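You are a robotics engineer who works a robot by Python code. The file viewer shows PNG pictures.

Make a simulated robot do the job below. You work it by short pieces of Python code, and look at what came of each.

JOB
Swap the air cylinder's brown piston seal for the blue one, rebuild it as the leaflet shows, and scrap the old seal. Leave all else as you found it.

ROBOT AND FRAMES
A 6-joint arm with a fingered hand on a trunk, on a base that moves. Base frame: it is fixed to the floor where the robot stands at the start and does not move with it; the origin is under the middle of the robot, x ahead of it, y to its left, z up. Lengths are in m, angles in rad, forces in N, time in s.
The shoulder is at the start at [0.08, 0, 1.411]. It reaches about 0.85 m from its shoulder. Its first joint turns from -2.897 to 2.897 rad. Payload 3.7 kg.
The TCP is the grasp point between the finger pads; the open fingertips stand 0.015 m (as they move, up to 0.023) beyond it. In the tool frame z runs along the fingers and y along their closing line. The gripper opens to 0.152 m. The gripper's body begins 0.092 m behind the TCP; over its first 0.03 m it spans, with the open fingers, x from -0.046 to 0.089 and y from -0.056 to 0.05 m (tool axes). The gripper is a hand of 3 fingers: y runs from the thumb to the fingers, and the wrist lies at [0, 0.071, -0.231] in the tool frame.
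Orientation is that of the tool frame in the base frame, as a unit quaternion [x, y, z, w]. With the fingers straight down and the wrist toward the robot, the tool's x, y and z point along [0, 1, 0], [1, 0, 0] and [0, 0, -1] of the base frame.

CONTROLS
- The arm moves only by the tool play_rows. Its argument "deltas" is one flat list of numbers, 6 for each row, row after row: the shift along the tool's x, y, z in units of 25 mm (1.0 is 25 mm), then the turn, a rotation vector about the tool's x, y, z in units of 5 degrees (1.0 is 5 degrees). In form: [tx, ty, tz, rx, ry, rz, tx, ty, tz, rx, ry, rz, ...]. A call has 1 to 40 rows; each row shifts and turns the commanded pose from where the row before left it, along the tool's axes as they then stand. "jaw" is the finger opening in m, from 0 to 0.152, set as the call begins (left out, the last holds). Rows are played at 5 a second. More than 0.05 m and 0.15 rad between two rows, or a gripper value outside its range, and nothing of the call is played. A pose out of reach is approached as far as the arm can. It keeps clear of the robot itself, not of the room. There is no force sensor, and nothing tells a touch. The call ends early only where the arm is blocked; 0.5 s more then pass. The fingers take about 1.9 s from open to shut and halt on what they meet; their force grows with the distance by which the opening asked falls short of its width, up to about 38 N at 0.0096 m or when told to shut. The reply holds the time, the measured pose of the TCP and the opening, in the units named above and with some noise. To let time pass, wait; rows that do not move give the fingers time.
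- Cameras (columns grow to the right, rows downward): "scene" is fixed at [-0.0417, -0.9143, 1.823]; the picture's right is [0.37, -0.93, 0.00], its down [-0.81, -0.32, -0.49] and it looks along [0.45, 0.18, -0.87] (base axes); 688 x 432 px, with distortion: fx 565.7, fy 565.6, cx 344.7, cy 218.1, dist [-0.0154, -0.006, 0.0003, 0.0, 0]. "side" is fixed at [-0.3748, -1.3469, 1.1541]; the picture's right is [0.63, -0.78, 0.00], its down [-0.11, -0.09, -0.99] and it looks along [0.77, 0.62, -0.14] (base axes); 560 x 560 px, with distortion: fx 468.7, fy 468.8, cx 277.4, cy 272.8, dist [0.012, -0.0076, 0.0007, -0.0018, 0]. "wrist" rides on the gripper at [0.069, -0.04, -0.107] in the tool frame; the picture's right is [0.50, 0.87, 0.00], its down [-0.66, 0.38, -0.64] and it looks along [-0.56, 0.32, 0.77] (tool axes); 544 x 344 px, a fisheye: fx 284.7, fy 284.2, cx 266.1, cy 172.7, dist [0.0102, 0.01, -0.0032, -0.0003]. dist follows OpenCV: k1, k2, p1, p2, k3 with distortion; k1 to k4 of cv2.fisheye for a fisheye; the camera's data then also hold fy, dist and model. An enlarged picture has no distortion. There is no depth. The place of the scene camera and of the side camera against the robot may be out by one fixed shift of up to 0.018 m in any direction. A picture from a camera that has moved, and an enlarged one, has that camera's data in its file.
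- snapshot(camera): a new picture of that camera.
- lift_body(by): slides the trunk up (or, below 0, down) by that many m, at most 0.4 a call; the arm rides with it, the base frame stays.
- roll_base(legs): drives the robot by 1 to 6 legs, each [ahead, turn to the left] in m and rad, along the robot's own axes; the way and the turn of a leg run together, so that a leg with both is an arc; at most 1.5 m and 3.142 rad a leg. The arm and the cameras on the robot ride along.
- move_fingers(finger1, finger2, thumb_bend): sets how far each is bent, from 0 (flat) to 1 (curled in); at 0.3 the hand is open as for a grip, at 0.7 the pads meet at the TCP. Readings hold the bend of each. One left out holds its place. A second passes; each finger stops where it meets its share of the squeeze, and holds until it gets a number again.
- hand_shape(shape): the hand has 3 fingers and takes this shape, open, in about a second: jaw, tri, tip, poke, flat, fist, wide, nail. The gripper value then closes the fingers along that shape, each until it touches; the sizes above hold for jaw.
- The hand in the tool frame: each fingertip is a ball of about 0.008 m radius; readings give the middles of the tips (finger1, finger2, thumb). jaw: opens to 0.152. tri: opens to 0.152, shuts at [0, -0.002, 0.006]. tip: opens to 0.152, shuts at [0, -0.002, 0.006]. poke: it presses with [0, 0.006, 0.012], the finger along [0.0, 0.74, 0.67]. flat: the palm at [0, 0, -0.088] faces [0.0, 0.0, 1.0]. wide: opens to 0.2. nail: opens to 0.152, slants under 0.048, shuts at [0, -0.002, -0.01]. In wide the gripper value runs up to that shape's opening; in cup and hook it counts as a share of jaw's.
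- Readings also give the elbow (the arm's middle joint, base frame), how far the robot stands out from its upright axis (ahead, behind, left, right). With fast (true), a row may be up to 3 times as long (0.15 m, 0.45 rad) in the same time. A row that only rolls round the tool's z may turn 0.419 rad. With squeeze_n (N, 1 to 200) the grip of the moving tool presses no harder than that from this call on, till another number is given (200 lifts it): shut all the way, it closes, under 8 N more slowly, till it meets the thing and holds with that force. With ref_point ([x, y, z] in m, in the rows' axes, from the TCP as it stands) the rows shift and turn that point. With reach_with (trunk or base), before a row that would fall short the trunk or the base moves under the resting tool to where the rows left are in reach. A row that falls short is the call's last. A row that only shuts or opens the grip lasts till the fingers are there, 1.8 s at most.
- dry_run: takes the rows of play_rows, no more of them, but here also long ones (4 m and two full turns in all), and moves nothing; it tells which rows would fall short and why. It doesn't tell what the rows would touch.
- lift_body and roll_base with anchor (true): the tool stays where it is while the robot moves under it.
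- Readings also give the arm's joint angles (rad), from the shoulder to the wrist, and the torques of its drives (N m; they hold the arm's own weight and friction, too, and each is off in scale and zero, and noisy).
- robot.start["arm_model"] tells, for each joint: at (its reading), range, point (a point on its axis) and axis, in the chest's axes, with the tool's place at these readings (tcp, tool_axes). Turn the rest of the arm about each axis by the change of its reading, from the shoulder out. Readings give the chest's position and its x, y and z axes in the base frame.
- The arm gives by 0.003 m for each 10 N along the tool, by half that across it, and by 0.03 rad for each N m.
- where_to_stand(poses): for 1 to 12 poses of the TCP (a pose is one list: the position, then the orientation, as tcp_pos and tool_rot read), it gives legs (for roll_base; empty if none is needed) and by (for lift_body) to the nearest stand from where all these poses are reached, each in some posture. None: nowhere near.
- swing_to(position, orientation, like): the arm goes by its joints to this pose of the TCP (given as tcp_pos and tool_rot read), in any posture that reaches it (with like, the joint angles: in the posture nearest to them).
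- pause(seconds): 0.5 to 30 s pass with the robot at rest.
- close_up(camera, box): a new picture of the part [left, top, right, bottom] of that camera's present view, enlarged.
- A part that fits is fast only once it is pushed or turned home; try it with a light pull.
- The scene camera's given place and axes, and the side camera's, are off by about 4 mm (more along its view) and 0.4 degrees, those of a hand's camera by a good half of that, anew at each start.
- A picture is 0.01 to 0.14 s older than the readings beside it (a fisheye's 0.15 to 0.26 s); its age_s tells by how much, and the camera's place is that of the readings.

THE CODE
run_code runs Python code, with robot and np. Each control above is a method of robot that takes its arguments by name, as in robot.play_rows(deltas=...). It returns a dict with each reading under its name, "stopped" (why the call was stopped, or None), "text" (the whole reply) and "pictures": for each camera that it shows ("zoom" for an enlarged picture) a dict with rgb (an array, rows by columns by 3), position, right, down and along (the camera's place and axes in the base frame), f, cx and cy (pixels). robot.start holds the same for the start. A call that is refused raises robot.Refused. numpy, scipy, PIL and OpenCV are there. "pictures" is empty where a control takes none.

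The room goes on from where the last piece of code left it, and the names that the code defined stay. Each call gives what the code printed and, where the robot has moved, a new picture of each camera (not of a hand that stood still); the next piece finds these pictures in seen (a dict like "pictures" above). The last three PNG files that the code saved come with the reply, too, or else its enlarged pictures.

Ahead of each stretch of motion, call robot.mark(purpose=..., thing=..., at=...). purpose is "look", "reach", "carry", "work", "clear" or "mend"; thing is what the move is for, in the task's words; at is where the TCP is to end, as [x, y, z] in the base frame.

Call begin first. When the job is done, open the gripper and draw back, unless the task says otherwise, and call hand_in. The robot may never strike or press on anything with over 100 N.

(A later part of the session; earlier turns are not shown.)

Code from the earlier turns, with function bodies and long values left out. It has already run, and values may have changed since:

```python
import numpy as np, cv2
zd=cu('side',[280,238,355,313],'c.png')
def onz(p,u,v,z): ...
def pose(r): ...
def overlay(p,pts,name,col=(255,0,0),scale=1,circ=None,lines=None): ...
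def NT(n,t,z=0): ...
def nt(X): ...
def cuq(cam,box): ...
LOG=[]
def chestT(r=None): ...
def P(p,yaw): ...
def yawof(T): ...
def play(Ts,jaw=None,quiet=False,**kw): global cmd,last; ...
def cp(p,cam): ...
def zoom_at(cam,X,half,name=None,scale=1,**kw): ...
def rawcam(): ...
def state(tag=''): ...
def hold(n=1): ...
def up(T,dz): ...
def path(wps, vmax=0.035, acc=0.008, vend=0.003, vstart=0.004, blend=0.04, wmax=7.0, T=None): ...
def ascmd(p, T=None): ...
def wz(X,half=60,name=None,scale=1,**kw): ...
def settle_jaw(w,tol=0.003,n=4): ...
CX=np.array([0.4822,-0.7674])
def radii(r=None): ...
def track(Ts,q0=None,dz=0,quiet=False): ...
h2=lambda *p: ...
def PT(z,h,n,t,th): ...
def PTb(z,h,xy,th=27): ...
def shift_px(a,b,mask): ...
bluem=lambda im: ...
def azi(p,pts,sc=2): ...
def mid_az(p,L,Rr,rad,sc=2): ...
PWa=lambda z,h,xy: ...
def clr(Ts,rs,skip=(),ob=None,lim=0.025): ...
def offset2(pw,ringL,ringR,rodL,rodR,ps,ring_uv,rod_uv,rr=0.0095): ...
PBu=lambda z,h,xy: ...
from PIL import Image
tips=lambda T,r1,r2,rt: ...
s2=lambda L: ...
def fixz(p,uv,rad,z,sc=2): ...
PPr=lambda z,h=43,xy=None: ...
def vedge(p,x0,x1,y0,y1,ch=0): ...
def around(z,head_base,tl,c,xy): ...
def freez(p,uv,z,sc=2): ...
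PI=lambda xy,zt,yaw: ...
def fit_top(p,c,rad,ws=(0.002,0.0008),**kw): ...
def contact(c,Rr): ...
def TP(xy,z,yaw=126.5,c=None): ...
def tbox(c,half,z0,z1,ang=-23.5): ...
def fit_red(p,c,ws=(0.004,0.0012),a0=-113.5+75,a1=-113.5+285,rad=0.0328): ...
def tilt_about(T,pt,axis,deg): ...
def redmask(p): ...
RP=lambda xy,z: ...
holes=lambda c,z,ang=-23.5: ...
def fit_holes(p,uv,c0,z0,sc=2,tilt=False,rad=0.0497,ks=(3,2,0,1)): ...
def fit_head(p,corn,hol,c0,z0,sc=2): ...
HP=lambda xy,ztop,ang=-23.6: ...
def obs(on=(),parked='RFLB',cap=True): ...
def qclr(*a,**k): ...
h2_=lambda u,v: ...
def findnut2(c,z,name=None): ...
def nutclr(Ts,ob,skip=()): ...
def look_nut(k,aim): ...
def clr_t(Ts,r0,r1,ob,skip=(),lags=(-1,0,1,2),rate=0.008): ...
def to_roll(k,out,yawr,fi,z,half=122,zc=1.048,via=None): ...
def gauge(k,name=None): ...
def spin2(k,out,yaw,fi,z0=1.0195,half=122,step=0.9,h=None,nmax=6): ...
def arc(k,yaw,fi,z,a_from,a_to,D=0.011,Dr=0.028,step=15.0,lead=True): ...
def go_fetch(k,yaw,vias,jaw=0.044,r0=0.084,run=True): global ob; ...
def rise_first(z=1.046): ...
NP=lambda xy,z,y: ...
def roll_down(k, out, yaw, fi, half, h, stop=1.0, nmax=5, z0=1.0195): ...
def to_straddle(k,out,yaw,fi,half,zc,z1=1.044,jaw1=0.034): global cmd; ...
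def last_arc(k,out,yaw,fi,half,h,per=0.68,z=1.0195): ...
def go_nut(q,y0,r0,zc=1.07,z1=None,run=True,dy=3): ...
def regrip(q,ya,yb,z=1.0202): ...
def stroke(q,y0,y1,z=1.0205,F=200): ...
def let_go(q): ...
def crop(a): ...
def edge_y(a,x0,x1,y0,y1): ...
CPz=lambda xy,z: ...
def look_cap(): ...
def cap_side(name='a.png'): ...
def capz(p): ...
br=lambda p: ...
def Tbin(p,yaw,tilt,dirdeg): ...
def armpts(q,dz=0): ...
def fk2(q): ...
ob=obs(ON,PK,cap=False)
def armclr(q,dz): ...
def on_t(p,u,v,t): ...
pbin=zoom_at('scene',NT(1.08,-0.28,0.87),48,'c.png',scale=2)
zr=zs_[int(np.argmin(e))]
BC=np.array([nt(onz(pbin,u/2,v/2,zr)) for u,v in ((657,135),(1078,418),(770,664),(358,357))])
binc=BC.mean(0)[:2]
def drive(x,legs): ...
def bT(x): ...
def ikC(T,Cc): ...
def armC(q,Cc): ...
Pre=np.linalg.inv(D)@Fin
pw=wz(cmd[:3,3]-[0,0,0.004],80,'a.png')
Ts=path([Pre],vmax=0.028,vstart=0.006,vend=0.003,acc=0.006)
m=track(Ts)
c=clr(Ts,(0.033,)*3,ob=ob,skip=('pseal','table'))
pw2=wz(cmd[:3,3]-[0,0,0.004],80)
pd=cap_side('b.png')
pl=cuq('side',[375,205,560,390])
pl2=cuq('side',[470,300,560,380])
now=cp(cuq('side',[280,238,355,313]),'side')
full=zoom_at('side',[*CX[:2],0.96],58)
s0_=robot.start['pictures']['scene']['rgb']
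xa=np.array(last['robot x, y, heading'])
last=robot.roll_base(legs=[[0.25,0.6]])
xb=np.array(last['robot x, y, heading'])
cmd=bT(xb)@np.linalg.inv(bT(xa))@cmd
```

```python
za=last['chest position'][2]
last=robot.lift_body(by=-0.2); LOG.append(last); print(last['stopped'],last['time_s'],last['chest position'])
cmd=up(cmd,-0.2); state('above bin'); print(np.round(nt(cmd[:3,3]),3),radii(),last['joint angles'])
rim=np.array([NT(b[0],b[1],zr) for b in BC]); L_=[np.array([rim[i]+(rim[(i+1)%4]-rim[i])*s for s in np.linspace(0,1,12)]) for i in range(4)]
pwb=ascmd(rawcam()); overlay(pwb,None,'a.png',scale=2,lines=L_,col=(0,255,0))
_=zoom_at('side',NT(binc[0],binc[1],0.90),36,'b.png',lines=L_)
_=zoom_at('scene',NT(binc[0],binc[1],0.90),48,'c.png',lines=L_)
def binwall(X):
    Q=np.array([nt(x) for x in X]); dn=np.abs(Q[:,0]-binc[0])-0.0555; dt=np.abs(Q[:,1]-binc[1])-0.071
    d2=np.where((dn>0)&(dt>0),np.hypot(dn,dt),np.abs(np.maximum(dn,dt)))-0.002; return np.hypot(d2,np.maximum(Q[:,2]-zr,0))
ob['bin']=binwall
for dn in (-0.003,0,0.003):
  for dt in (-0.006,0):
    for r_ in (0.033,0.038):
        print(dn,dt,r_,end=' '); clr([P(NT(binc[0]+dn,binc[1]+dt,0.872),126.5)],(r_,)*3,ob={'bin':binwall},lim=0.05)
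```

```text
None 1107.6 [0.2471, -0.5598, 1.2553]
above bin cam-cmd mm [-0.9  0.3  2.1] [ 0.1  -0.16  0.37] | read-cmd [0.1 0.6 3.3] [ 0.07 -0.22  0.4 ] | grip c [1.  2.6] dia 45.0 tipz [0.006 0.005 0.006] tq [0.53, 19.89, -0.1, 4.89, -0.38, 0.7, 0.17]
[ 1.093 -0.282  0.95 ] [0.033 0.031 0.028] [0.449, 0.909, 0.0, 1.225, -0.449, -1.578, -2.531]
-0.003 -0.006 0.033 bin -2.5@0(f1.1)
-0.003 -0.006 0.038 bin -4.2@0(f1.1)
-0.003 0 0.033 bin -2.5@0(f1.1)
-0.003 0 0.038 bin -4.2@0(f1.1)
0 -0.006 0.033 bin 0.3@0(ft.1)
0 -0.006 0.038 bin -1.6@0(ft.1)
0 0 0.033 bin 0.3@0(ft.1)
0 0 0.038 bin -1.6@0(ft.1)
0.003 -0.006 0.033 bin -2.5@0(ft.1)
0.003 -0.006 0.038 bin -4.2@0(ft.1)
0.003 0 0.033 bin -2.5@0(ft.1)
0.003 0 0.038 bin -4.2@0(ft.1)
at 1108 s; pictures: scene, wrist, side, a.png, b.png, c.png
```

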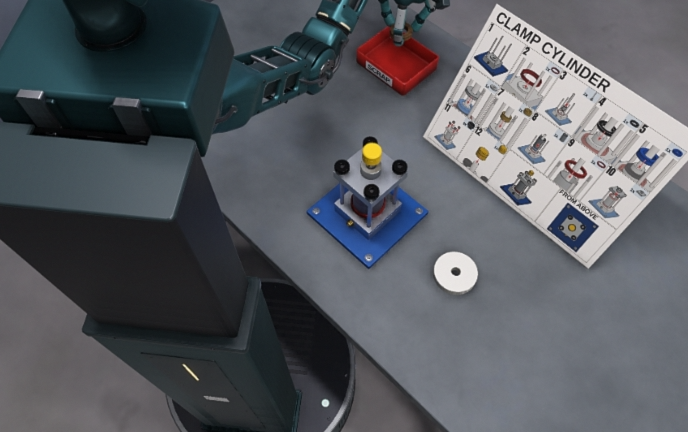

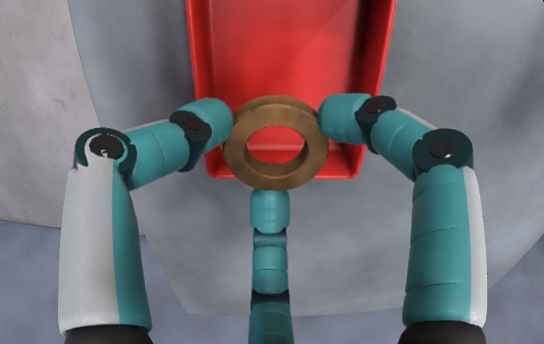

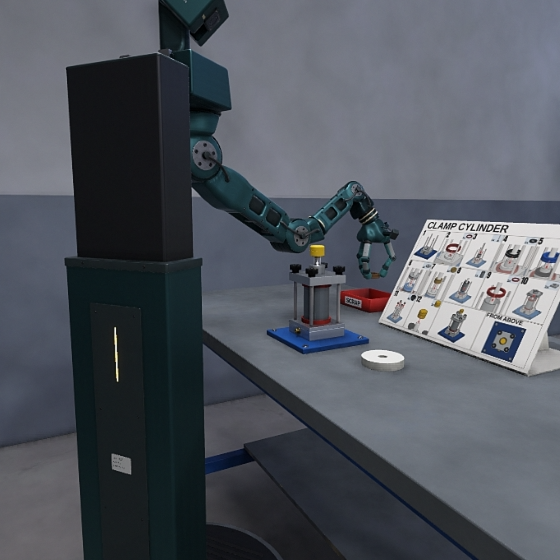

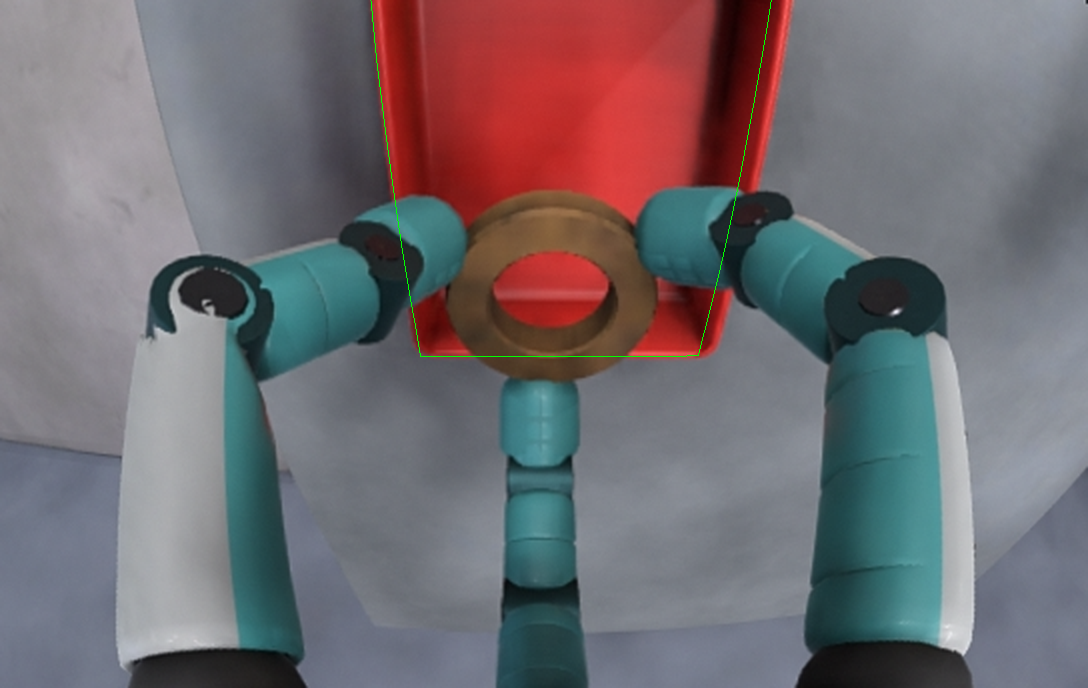

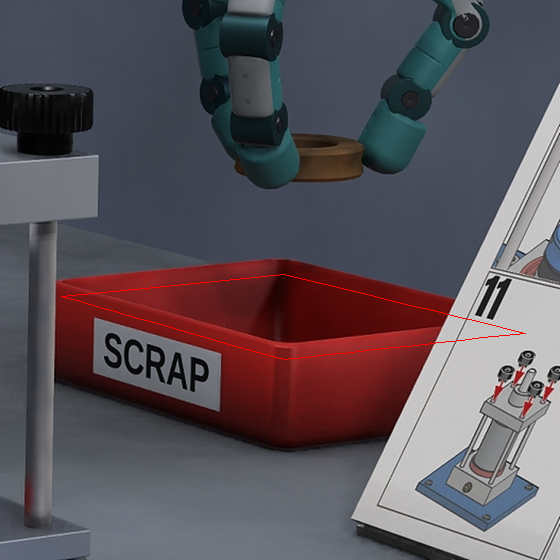

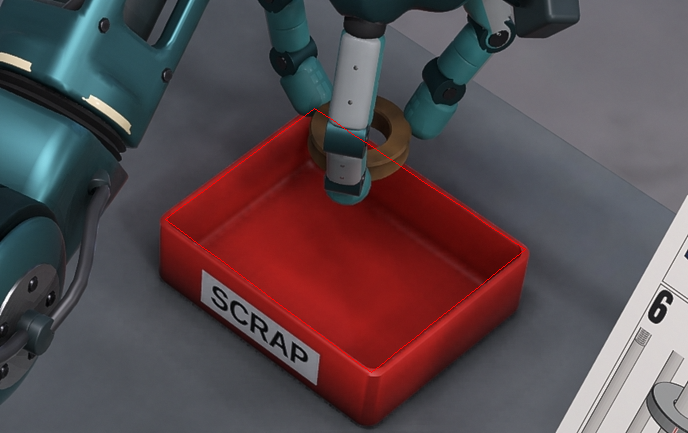

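```python
zr=0.8935
BC=np.array([nt(onz(pbin,u/2,v/2,zr)) for u,v in ((657,133),(1080,418),(770,666),(355,357))]); binc=BC.mean(0)[:2]; print(np.round(BC,4),binc)
rim=np.array([NT(b[0],b[1],zr) for b in BC]); L_=[np.array([rim[i]+(rim[(i+1)%4]-rim[i])*s for s in np.linspace(0,1,12)]) for i in range(4)]
overlay(pwb,None,'a.png',scale=2,lines=L_,col=(0,255,0)); _=zoom_at('side',NT(binc[0],binc[1],0.90),36,'b.png',lines=L_)
cs_,sn_=np.cos(np.radians(-23.5)),np.sin(np.radians(-23.5))
def binwall(X):
    n_=X[:,0]*cs_+X[:,1]*sn_; t_=-X[:,0]*sn_+X[:,1]*cs_; dn=np.abs(n_-binc[0])-0.0575; dt=np.abs(t_-binc[1])-0.0725
    d2=np.where((dn>0)&(dt>0),np.hypot(dn,dt),np.abs(np.maximum(dn,dt)))-0.0018; return np.hypot(np.maximum(d2,0),np.maximum(X[:,2]-zr,0))
ob['bin']=binwall
for z_ in (0.872,0.878,0.884,0.890,0.896):
    best=max((qclr([P(NT(binc[0]+dn,binc[1]+dt,z_),y)],(0.0365,)*3,ob={'bin':binwall}),dn,dt,y) for dn in np.arange(-0.008,0.0081,0.002) for dt in (-0.012,-0.006,0,0.006) for y in (111.5,119,126.5,134))
    print(z_,np.round(best,4))
```

```text
[[ 1.136 -0.215  0.893]
 [ 1.137 -0.358  0.893]
 [ 1.021 -0.357  0.893]
 [ 1.024 -0.215  0.893]] [ 1.079 -0.286]
0.872 [  0.      0.006   0.006 111.5  ]
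0.878 [  0.002   0.006   0.006 111.5  ]
0.884 [  0.005   0.006   0.006 111.5  ]
0.89 [  0.009   0.006   0.006 111.5  ]
0.896 [  0.012   0.006   0.006 111.5  ]
at 1108 s; pictures: a.png, b.png
```

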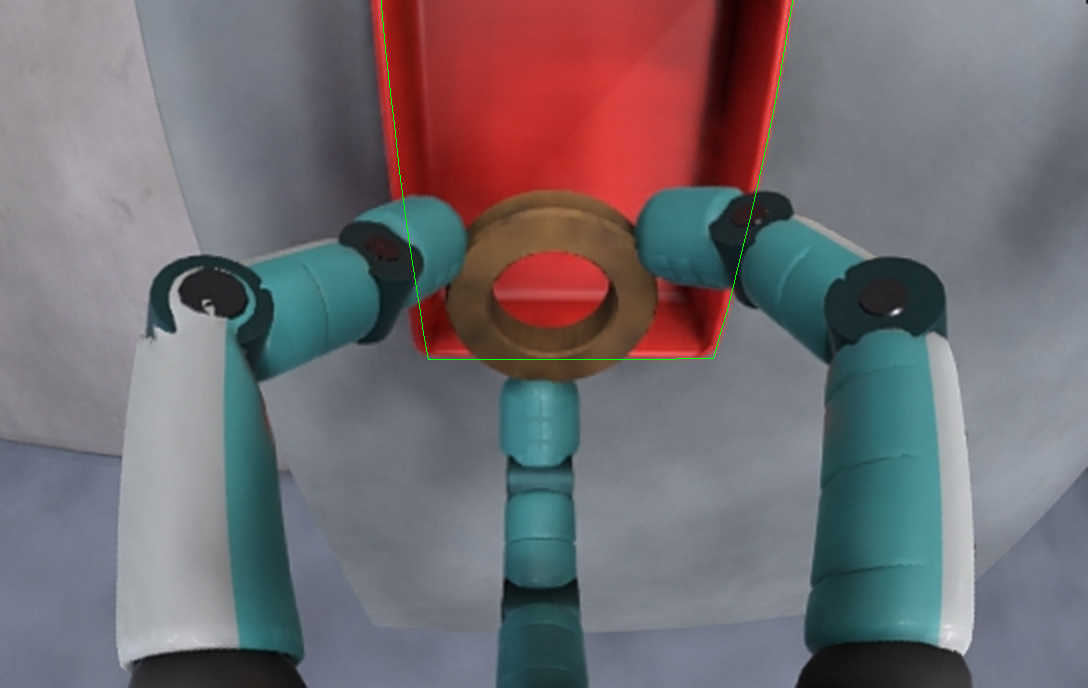

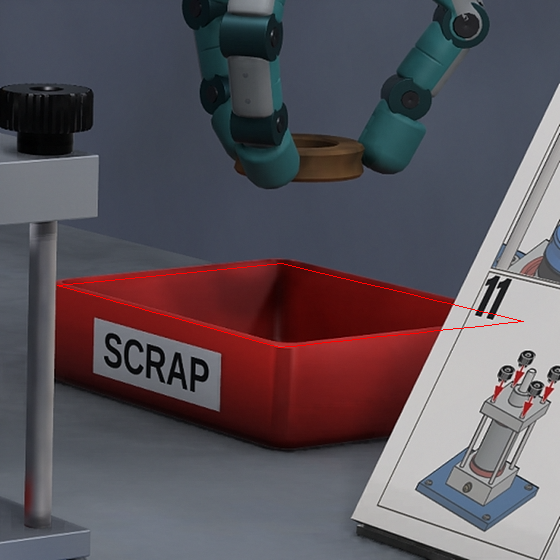

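```python
binc=binc+np.array([0.0015,0.0])
for z_ in (0.872,0.876,0.880):
    best=max((qclr([P(NT(binc[0]+dn,binc[1]+dt,z_),y)],(0.0365,)*3,ob={'bin':binwall}),dn,dt,y) for dn in np.arange(0.002,0.0161,0.002) for dt in (-0.003,0,0.003,0.006,0.009) for y in (96.5,101.5,106.5,111.5))
    print(z_,np.round(best*np.array([1000,1000,1000,1]),1))
    if best[0]>0.0035: break
zf=z_; _,dn,dt,yf=best
E=P(NT(binc[0]+dn,binc[1]+dt,zf-0.001),yf)
Ts=path([(up(E,0.04),0.014),(E,0.009)],vmax=0.014,vstart=0.004,vend=0.002,blend=0.012,wmax=7)
m=track(Ts); c=clr(Ts,(0.032,)*3,ob=ob,skip=('pseal','table'),lim=0.08); print(armC(track.q,chestT()))
assert m>0.1 and c>0.003
play(Ts,quiet=True); state('in bin'); print(radii())
_=zoom_at('scene',NT(binc[0],binc[1],0.90),48,'a.png',scale=2); _=zoom_at('side',NT(binc[0],binc[1],0.90),36,'b.png')
```

```text
0.872 [ 4.4 14.   9.  96.5]
rows 10 min margin 0.38 @4 max jump 0.13 min |q6| 1.53 end q [ 0.407  0.98   0.     0.75  -0.671 -1.531 -1.87 ]
bin 5.1@9(ft.1)  leaflet 71.7@0(cam)
('nutB', 115)
in bin cam-cmd mm [-1.6  2.6  2.1] [ 0.29 -0.12  0.85] | read-cmd [0.5 2.3 2.8] [ 0.48 -0.32  0.72] | grip c [1.2 2.5] dia 44.8 tipz [0.006 0.007 0.006] tq [1.2, 21.24, -0.2, 5.17, -0.53, 0.12, 0.06]
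[0.033 0.03  0.028]
at 1110 s; pictures: scene, wrist, side, a.png, b.png
```

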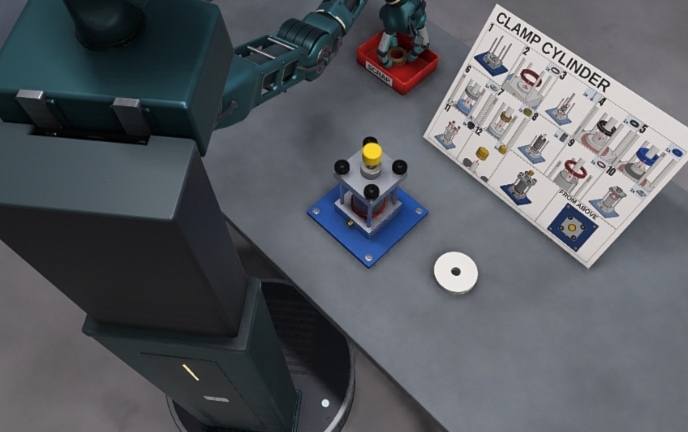

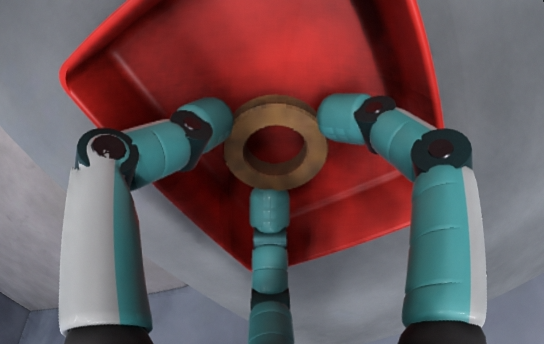

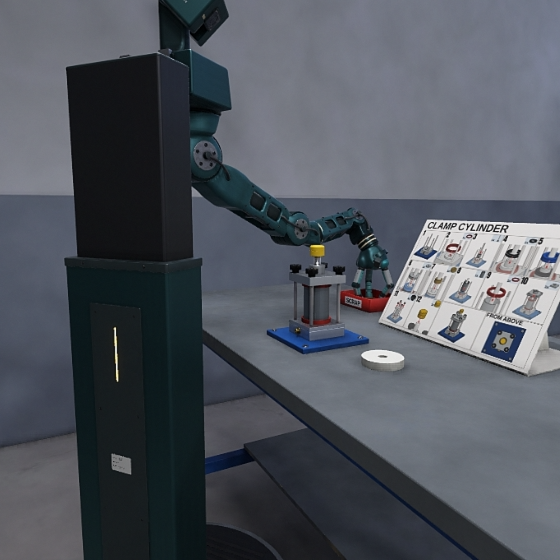

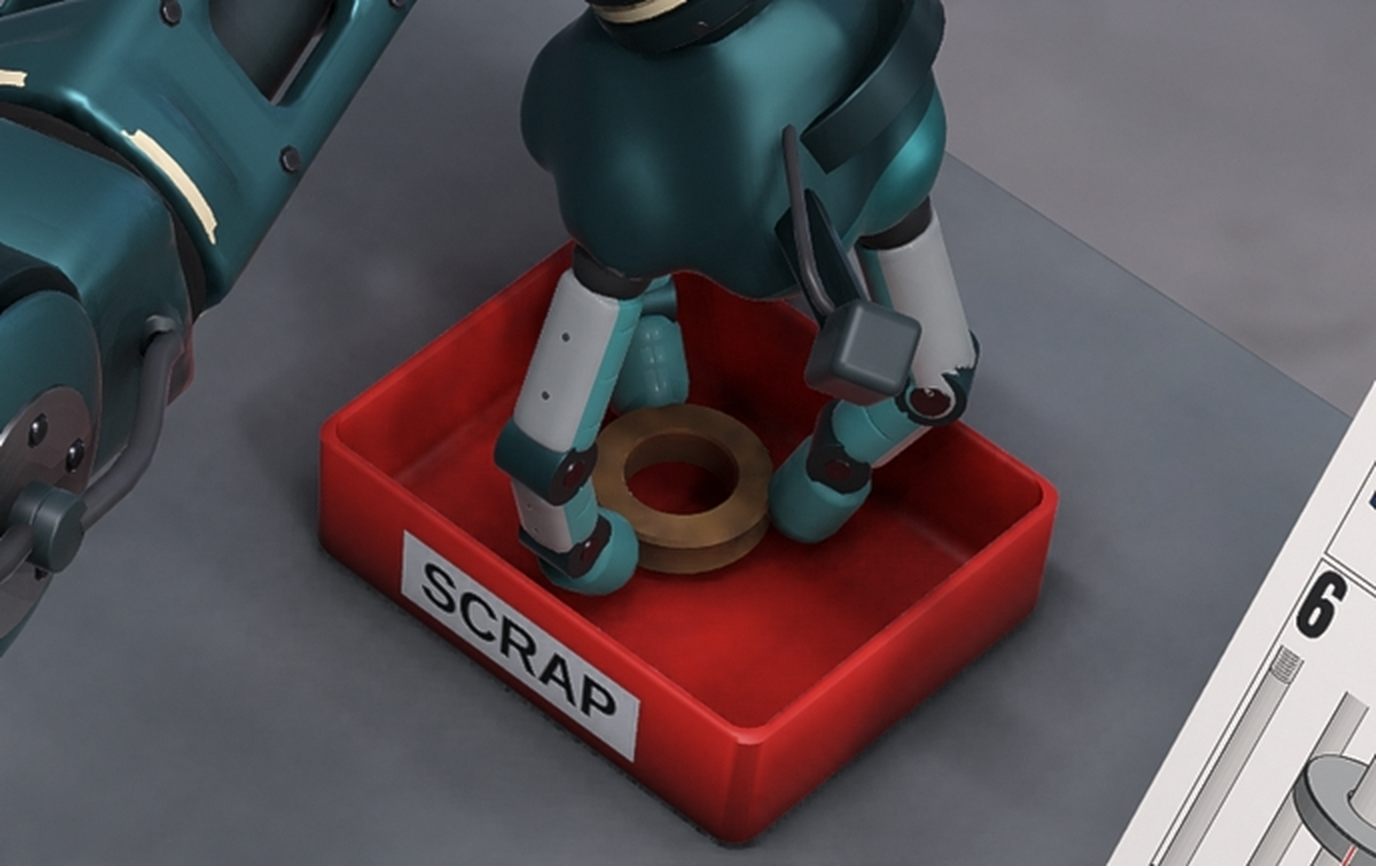

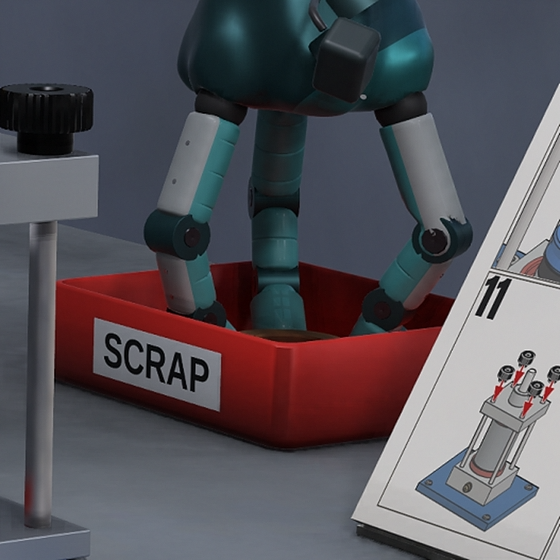

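```python
a=cmd.copy(); a[2,3]=0.918
b=P(NT(1.045,-0.255,1.01),112)
T1=path([a],vmax=0.014,vstart=0.004,vend=0.012); T2=path([up(a,0.02),b],vmax=0.025,vstart=0.01,vend=0.003,blend=0.015,T=a)
m=track(T1+T2); print(armC(track.q,chestT())); c1=clr(T1,(0.038,)*3,ob=ob,skip=('pseal','table'),lim=0.05); c2=clr_t(T2,0.038,0.068,ob,skip=('pseal',)); print(c2)
assert m>0.1 and c1>0.002 and c2[0]>0.005
robot.mark(purpose='clear',thing='old brown seal',at=list(b[:3,3]))
play(hold(1),jaw=0.060,squeeze_n=200,quiet=True); settle_jaw(0.060,tol=0.005); print(radii())
play(T1,quiet=True); play(T2,jaw=0.12,quiet=True); state('drawn back'); print(radii())
_=zoom_at('scene',NT(binc[0],binc[1],0.88),48,'a.png',scale=2)
now=cp(cuq('side',[280,238,355,313]),'side'); full=zoom_at('side',[*CX[:2],0.96],58)
Image.fromarray(np.hstack([zd['rgb'],now['rgb'],full['rgb']])).save('b.png')
print(capz(now),{s:gauge(s) for s in 'FBLR'})
Image.fromarray(np.hstack([s0_,robot.snapshot(camera='scene')['pictures']['scene']['rgb']])).save('c.png')
```

```text
rows 11 min margin 0.10 @10 max jump 0.14 min |q6| 1.55 end q [ 0.353  0.94   0.     1.406 -0.65  -1.904 -2.404]
('nutB', 123)
bin 5.1@0(ft.1)
(np.float64(0.02582610231683665), ('bin', 0, 'ft.2', -1, np.float64(0.054)))
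[0.04  0.037 0.038]
drawn back cam-cmd mm [-2.8  1.1  2.5] [-0.   -0.42  0.42] | read-cmd [-0.6  0.9  3.9] [ 0.09 -0.45  0.49] | grip c [ 0.4 -0.5] dia 119.0 tipz [0.007 0.006 0.007] tq [1.1, 19.51, -0.09, 3.63, -0.4, 0.45, 0.11]
[0.068 0.067 0.068]
1044.89 {'F': -0.04, 'B': -0.07, 'L': 0.0, 'R': -0.08}
at 1114 s; pictures: scene, wrist, side, a.png, b.png, c.png
```

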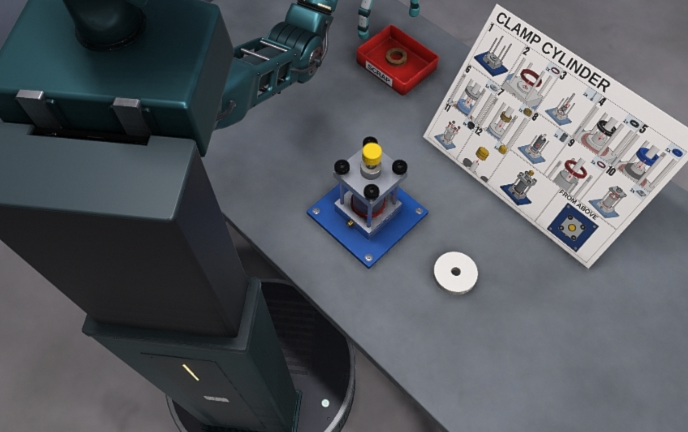

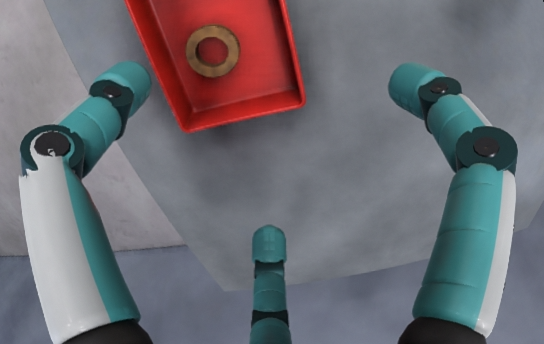

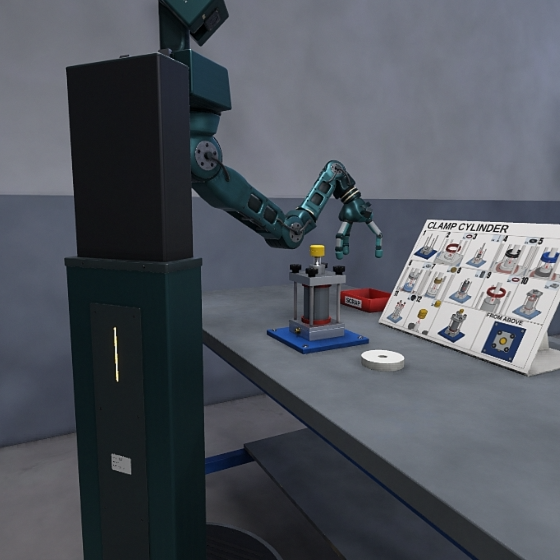

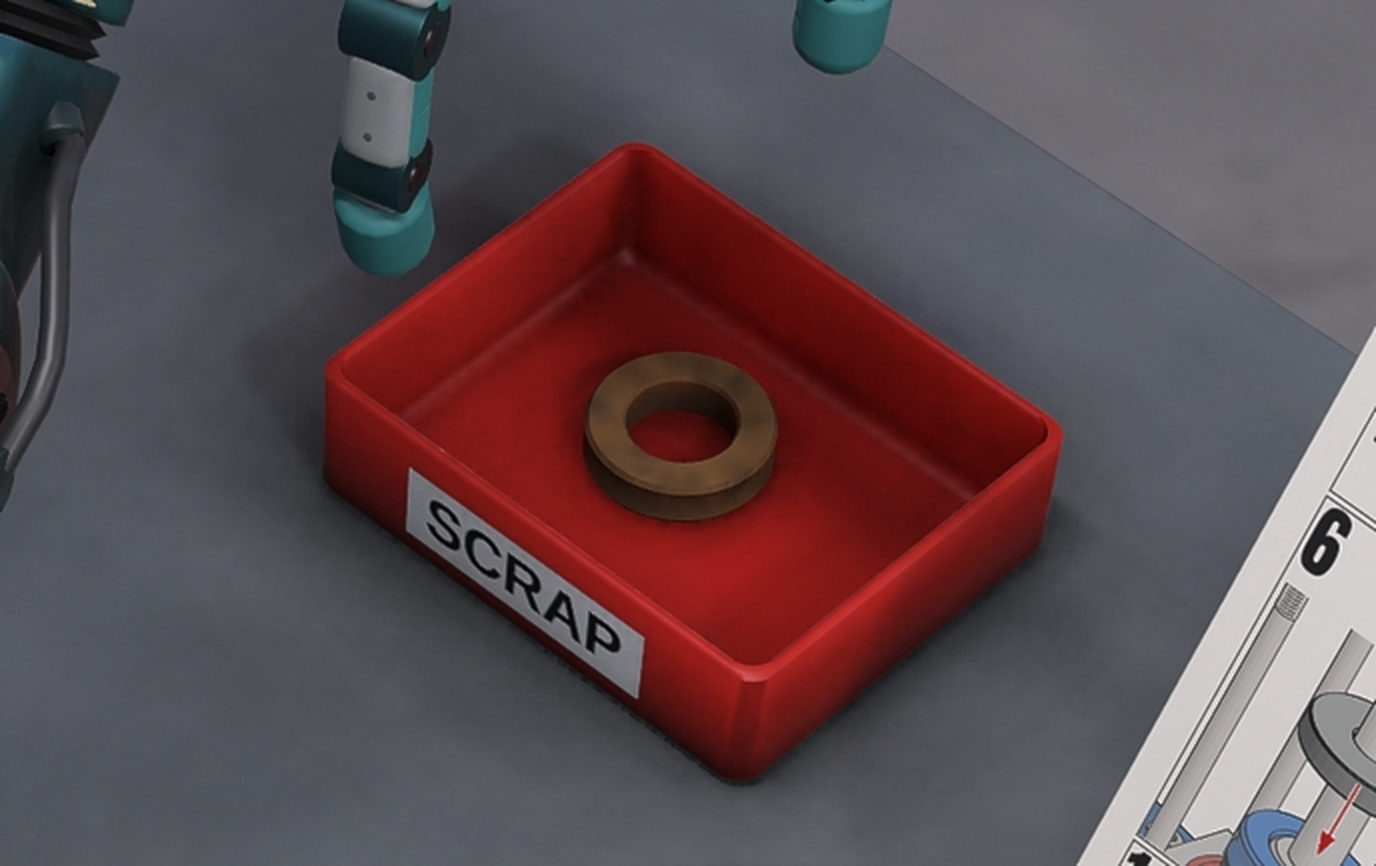

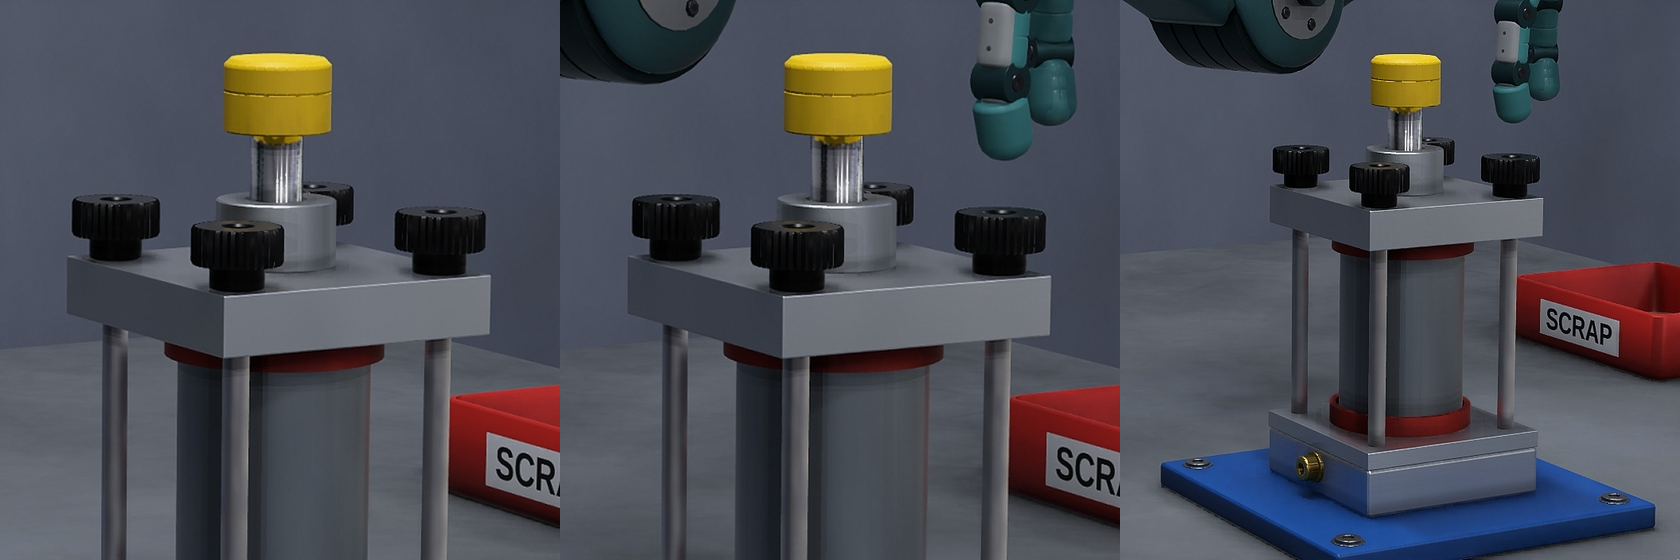

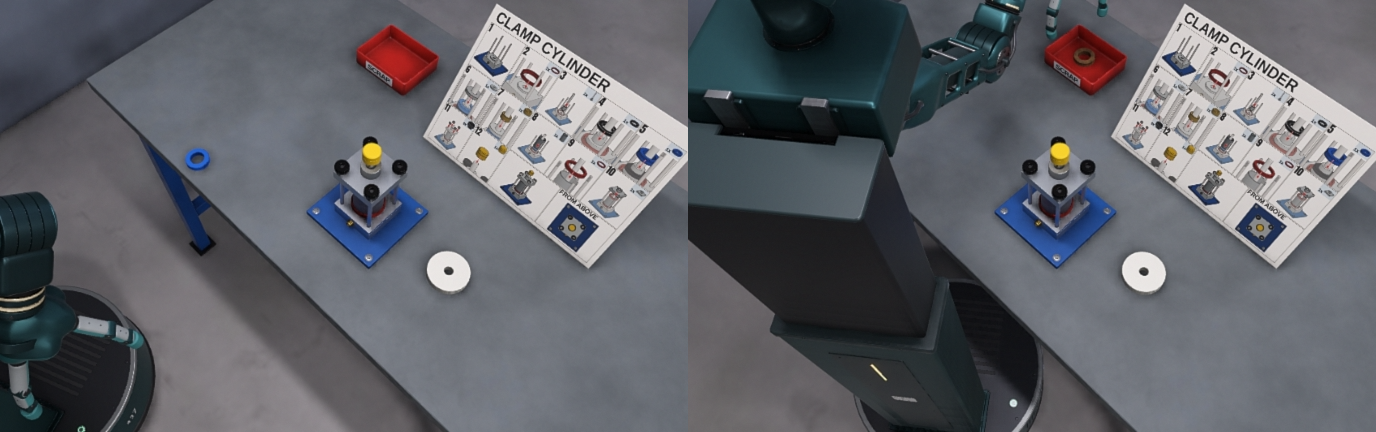

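Request:
hand_in()

```text
Handed in.
```

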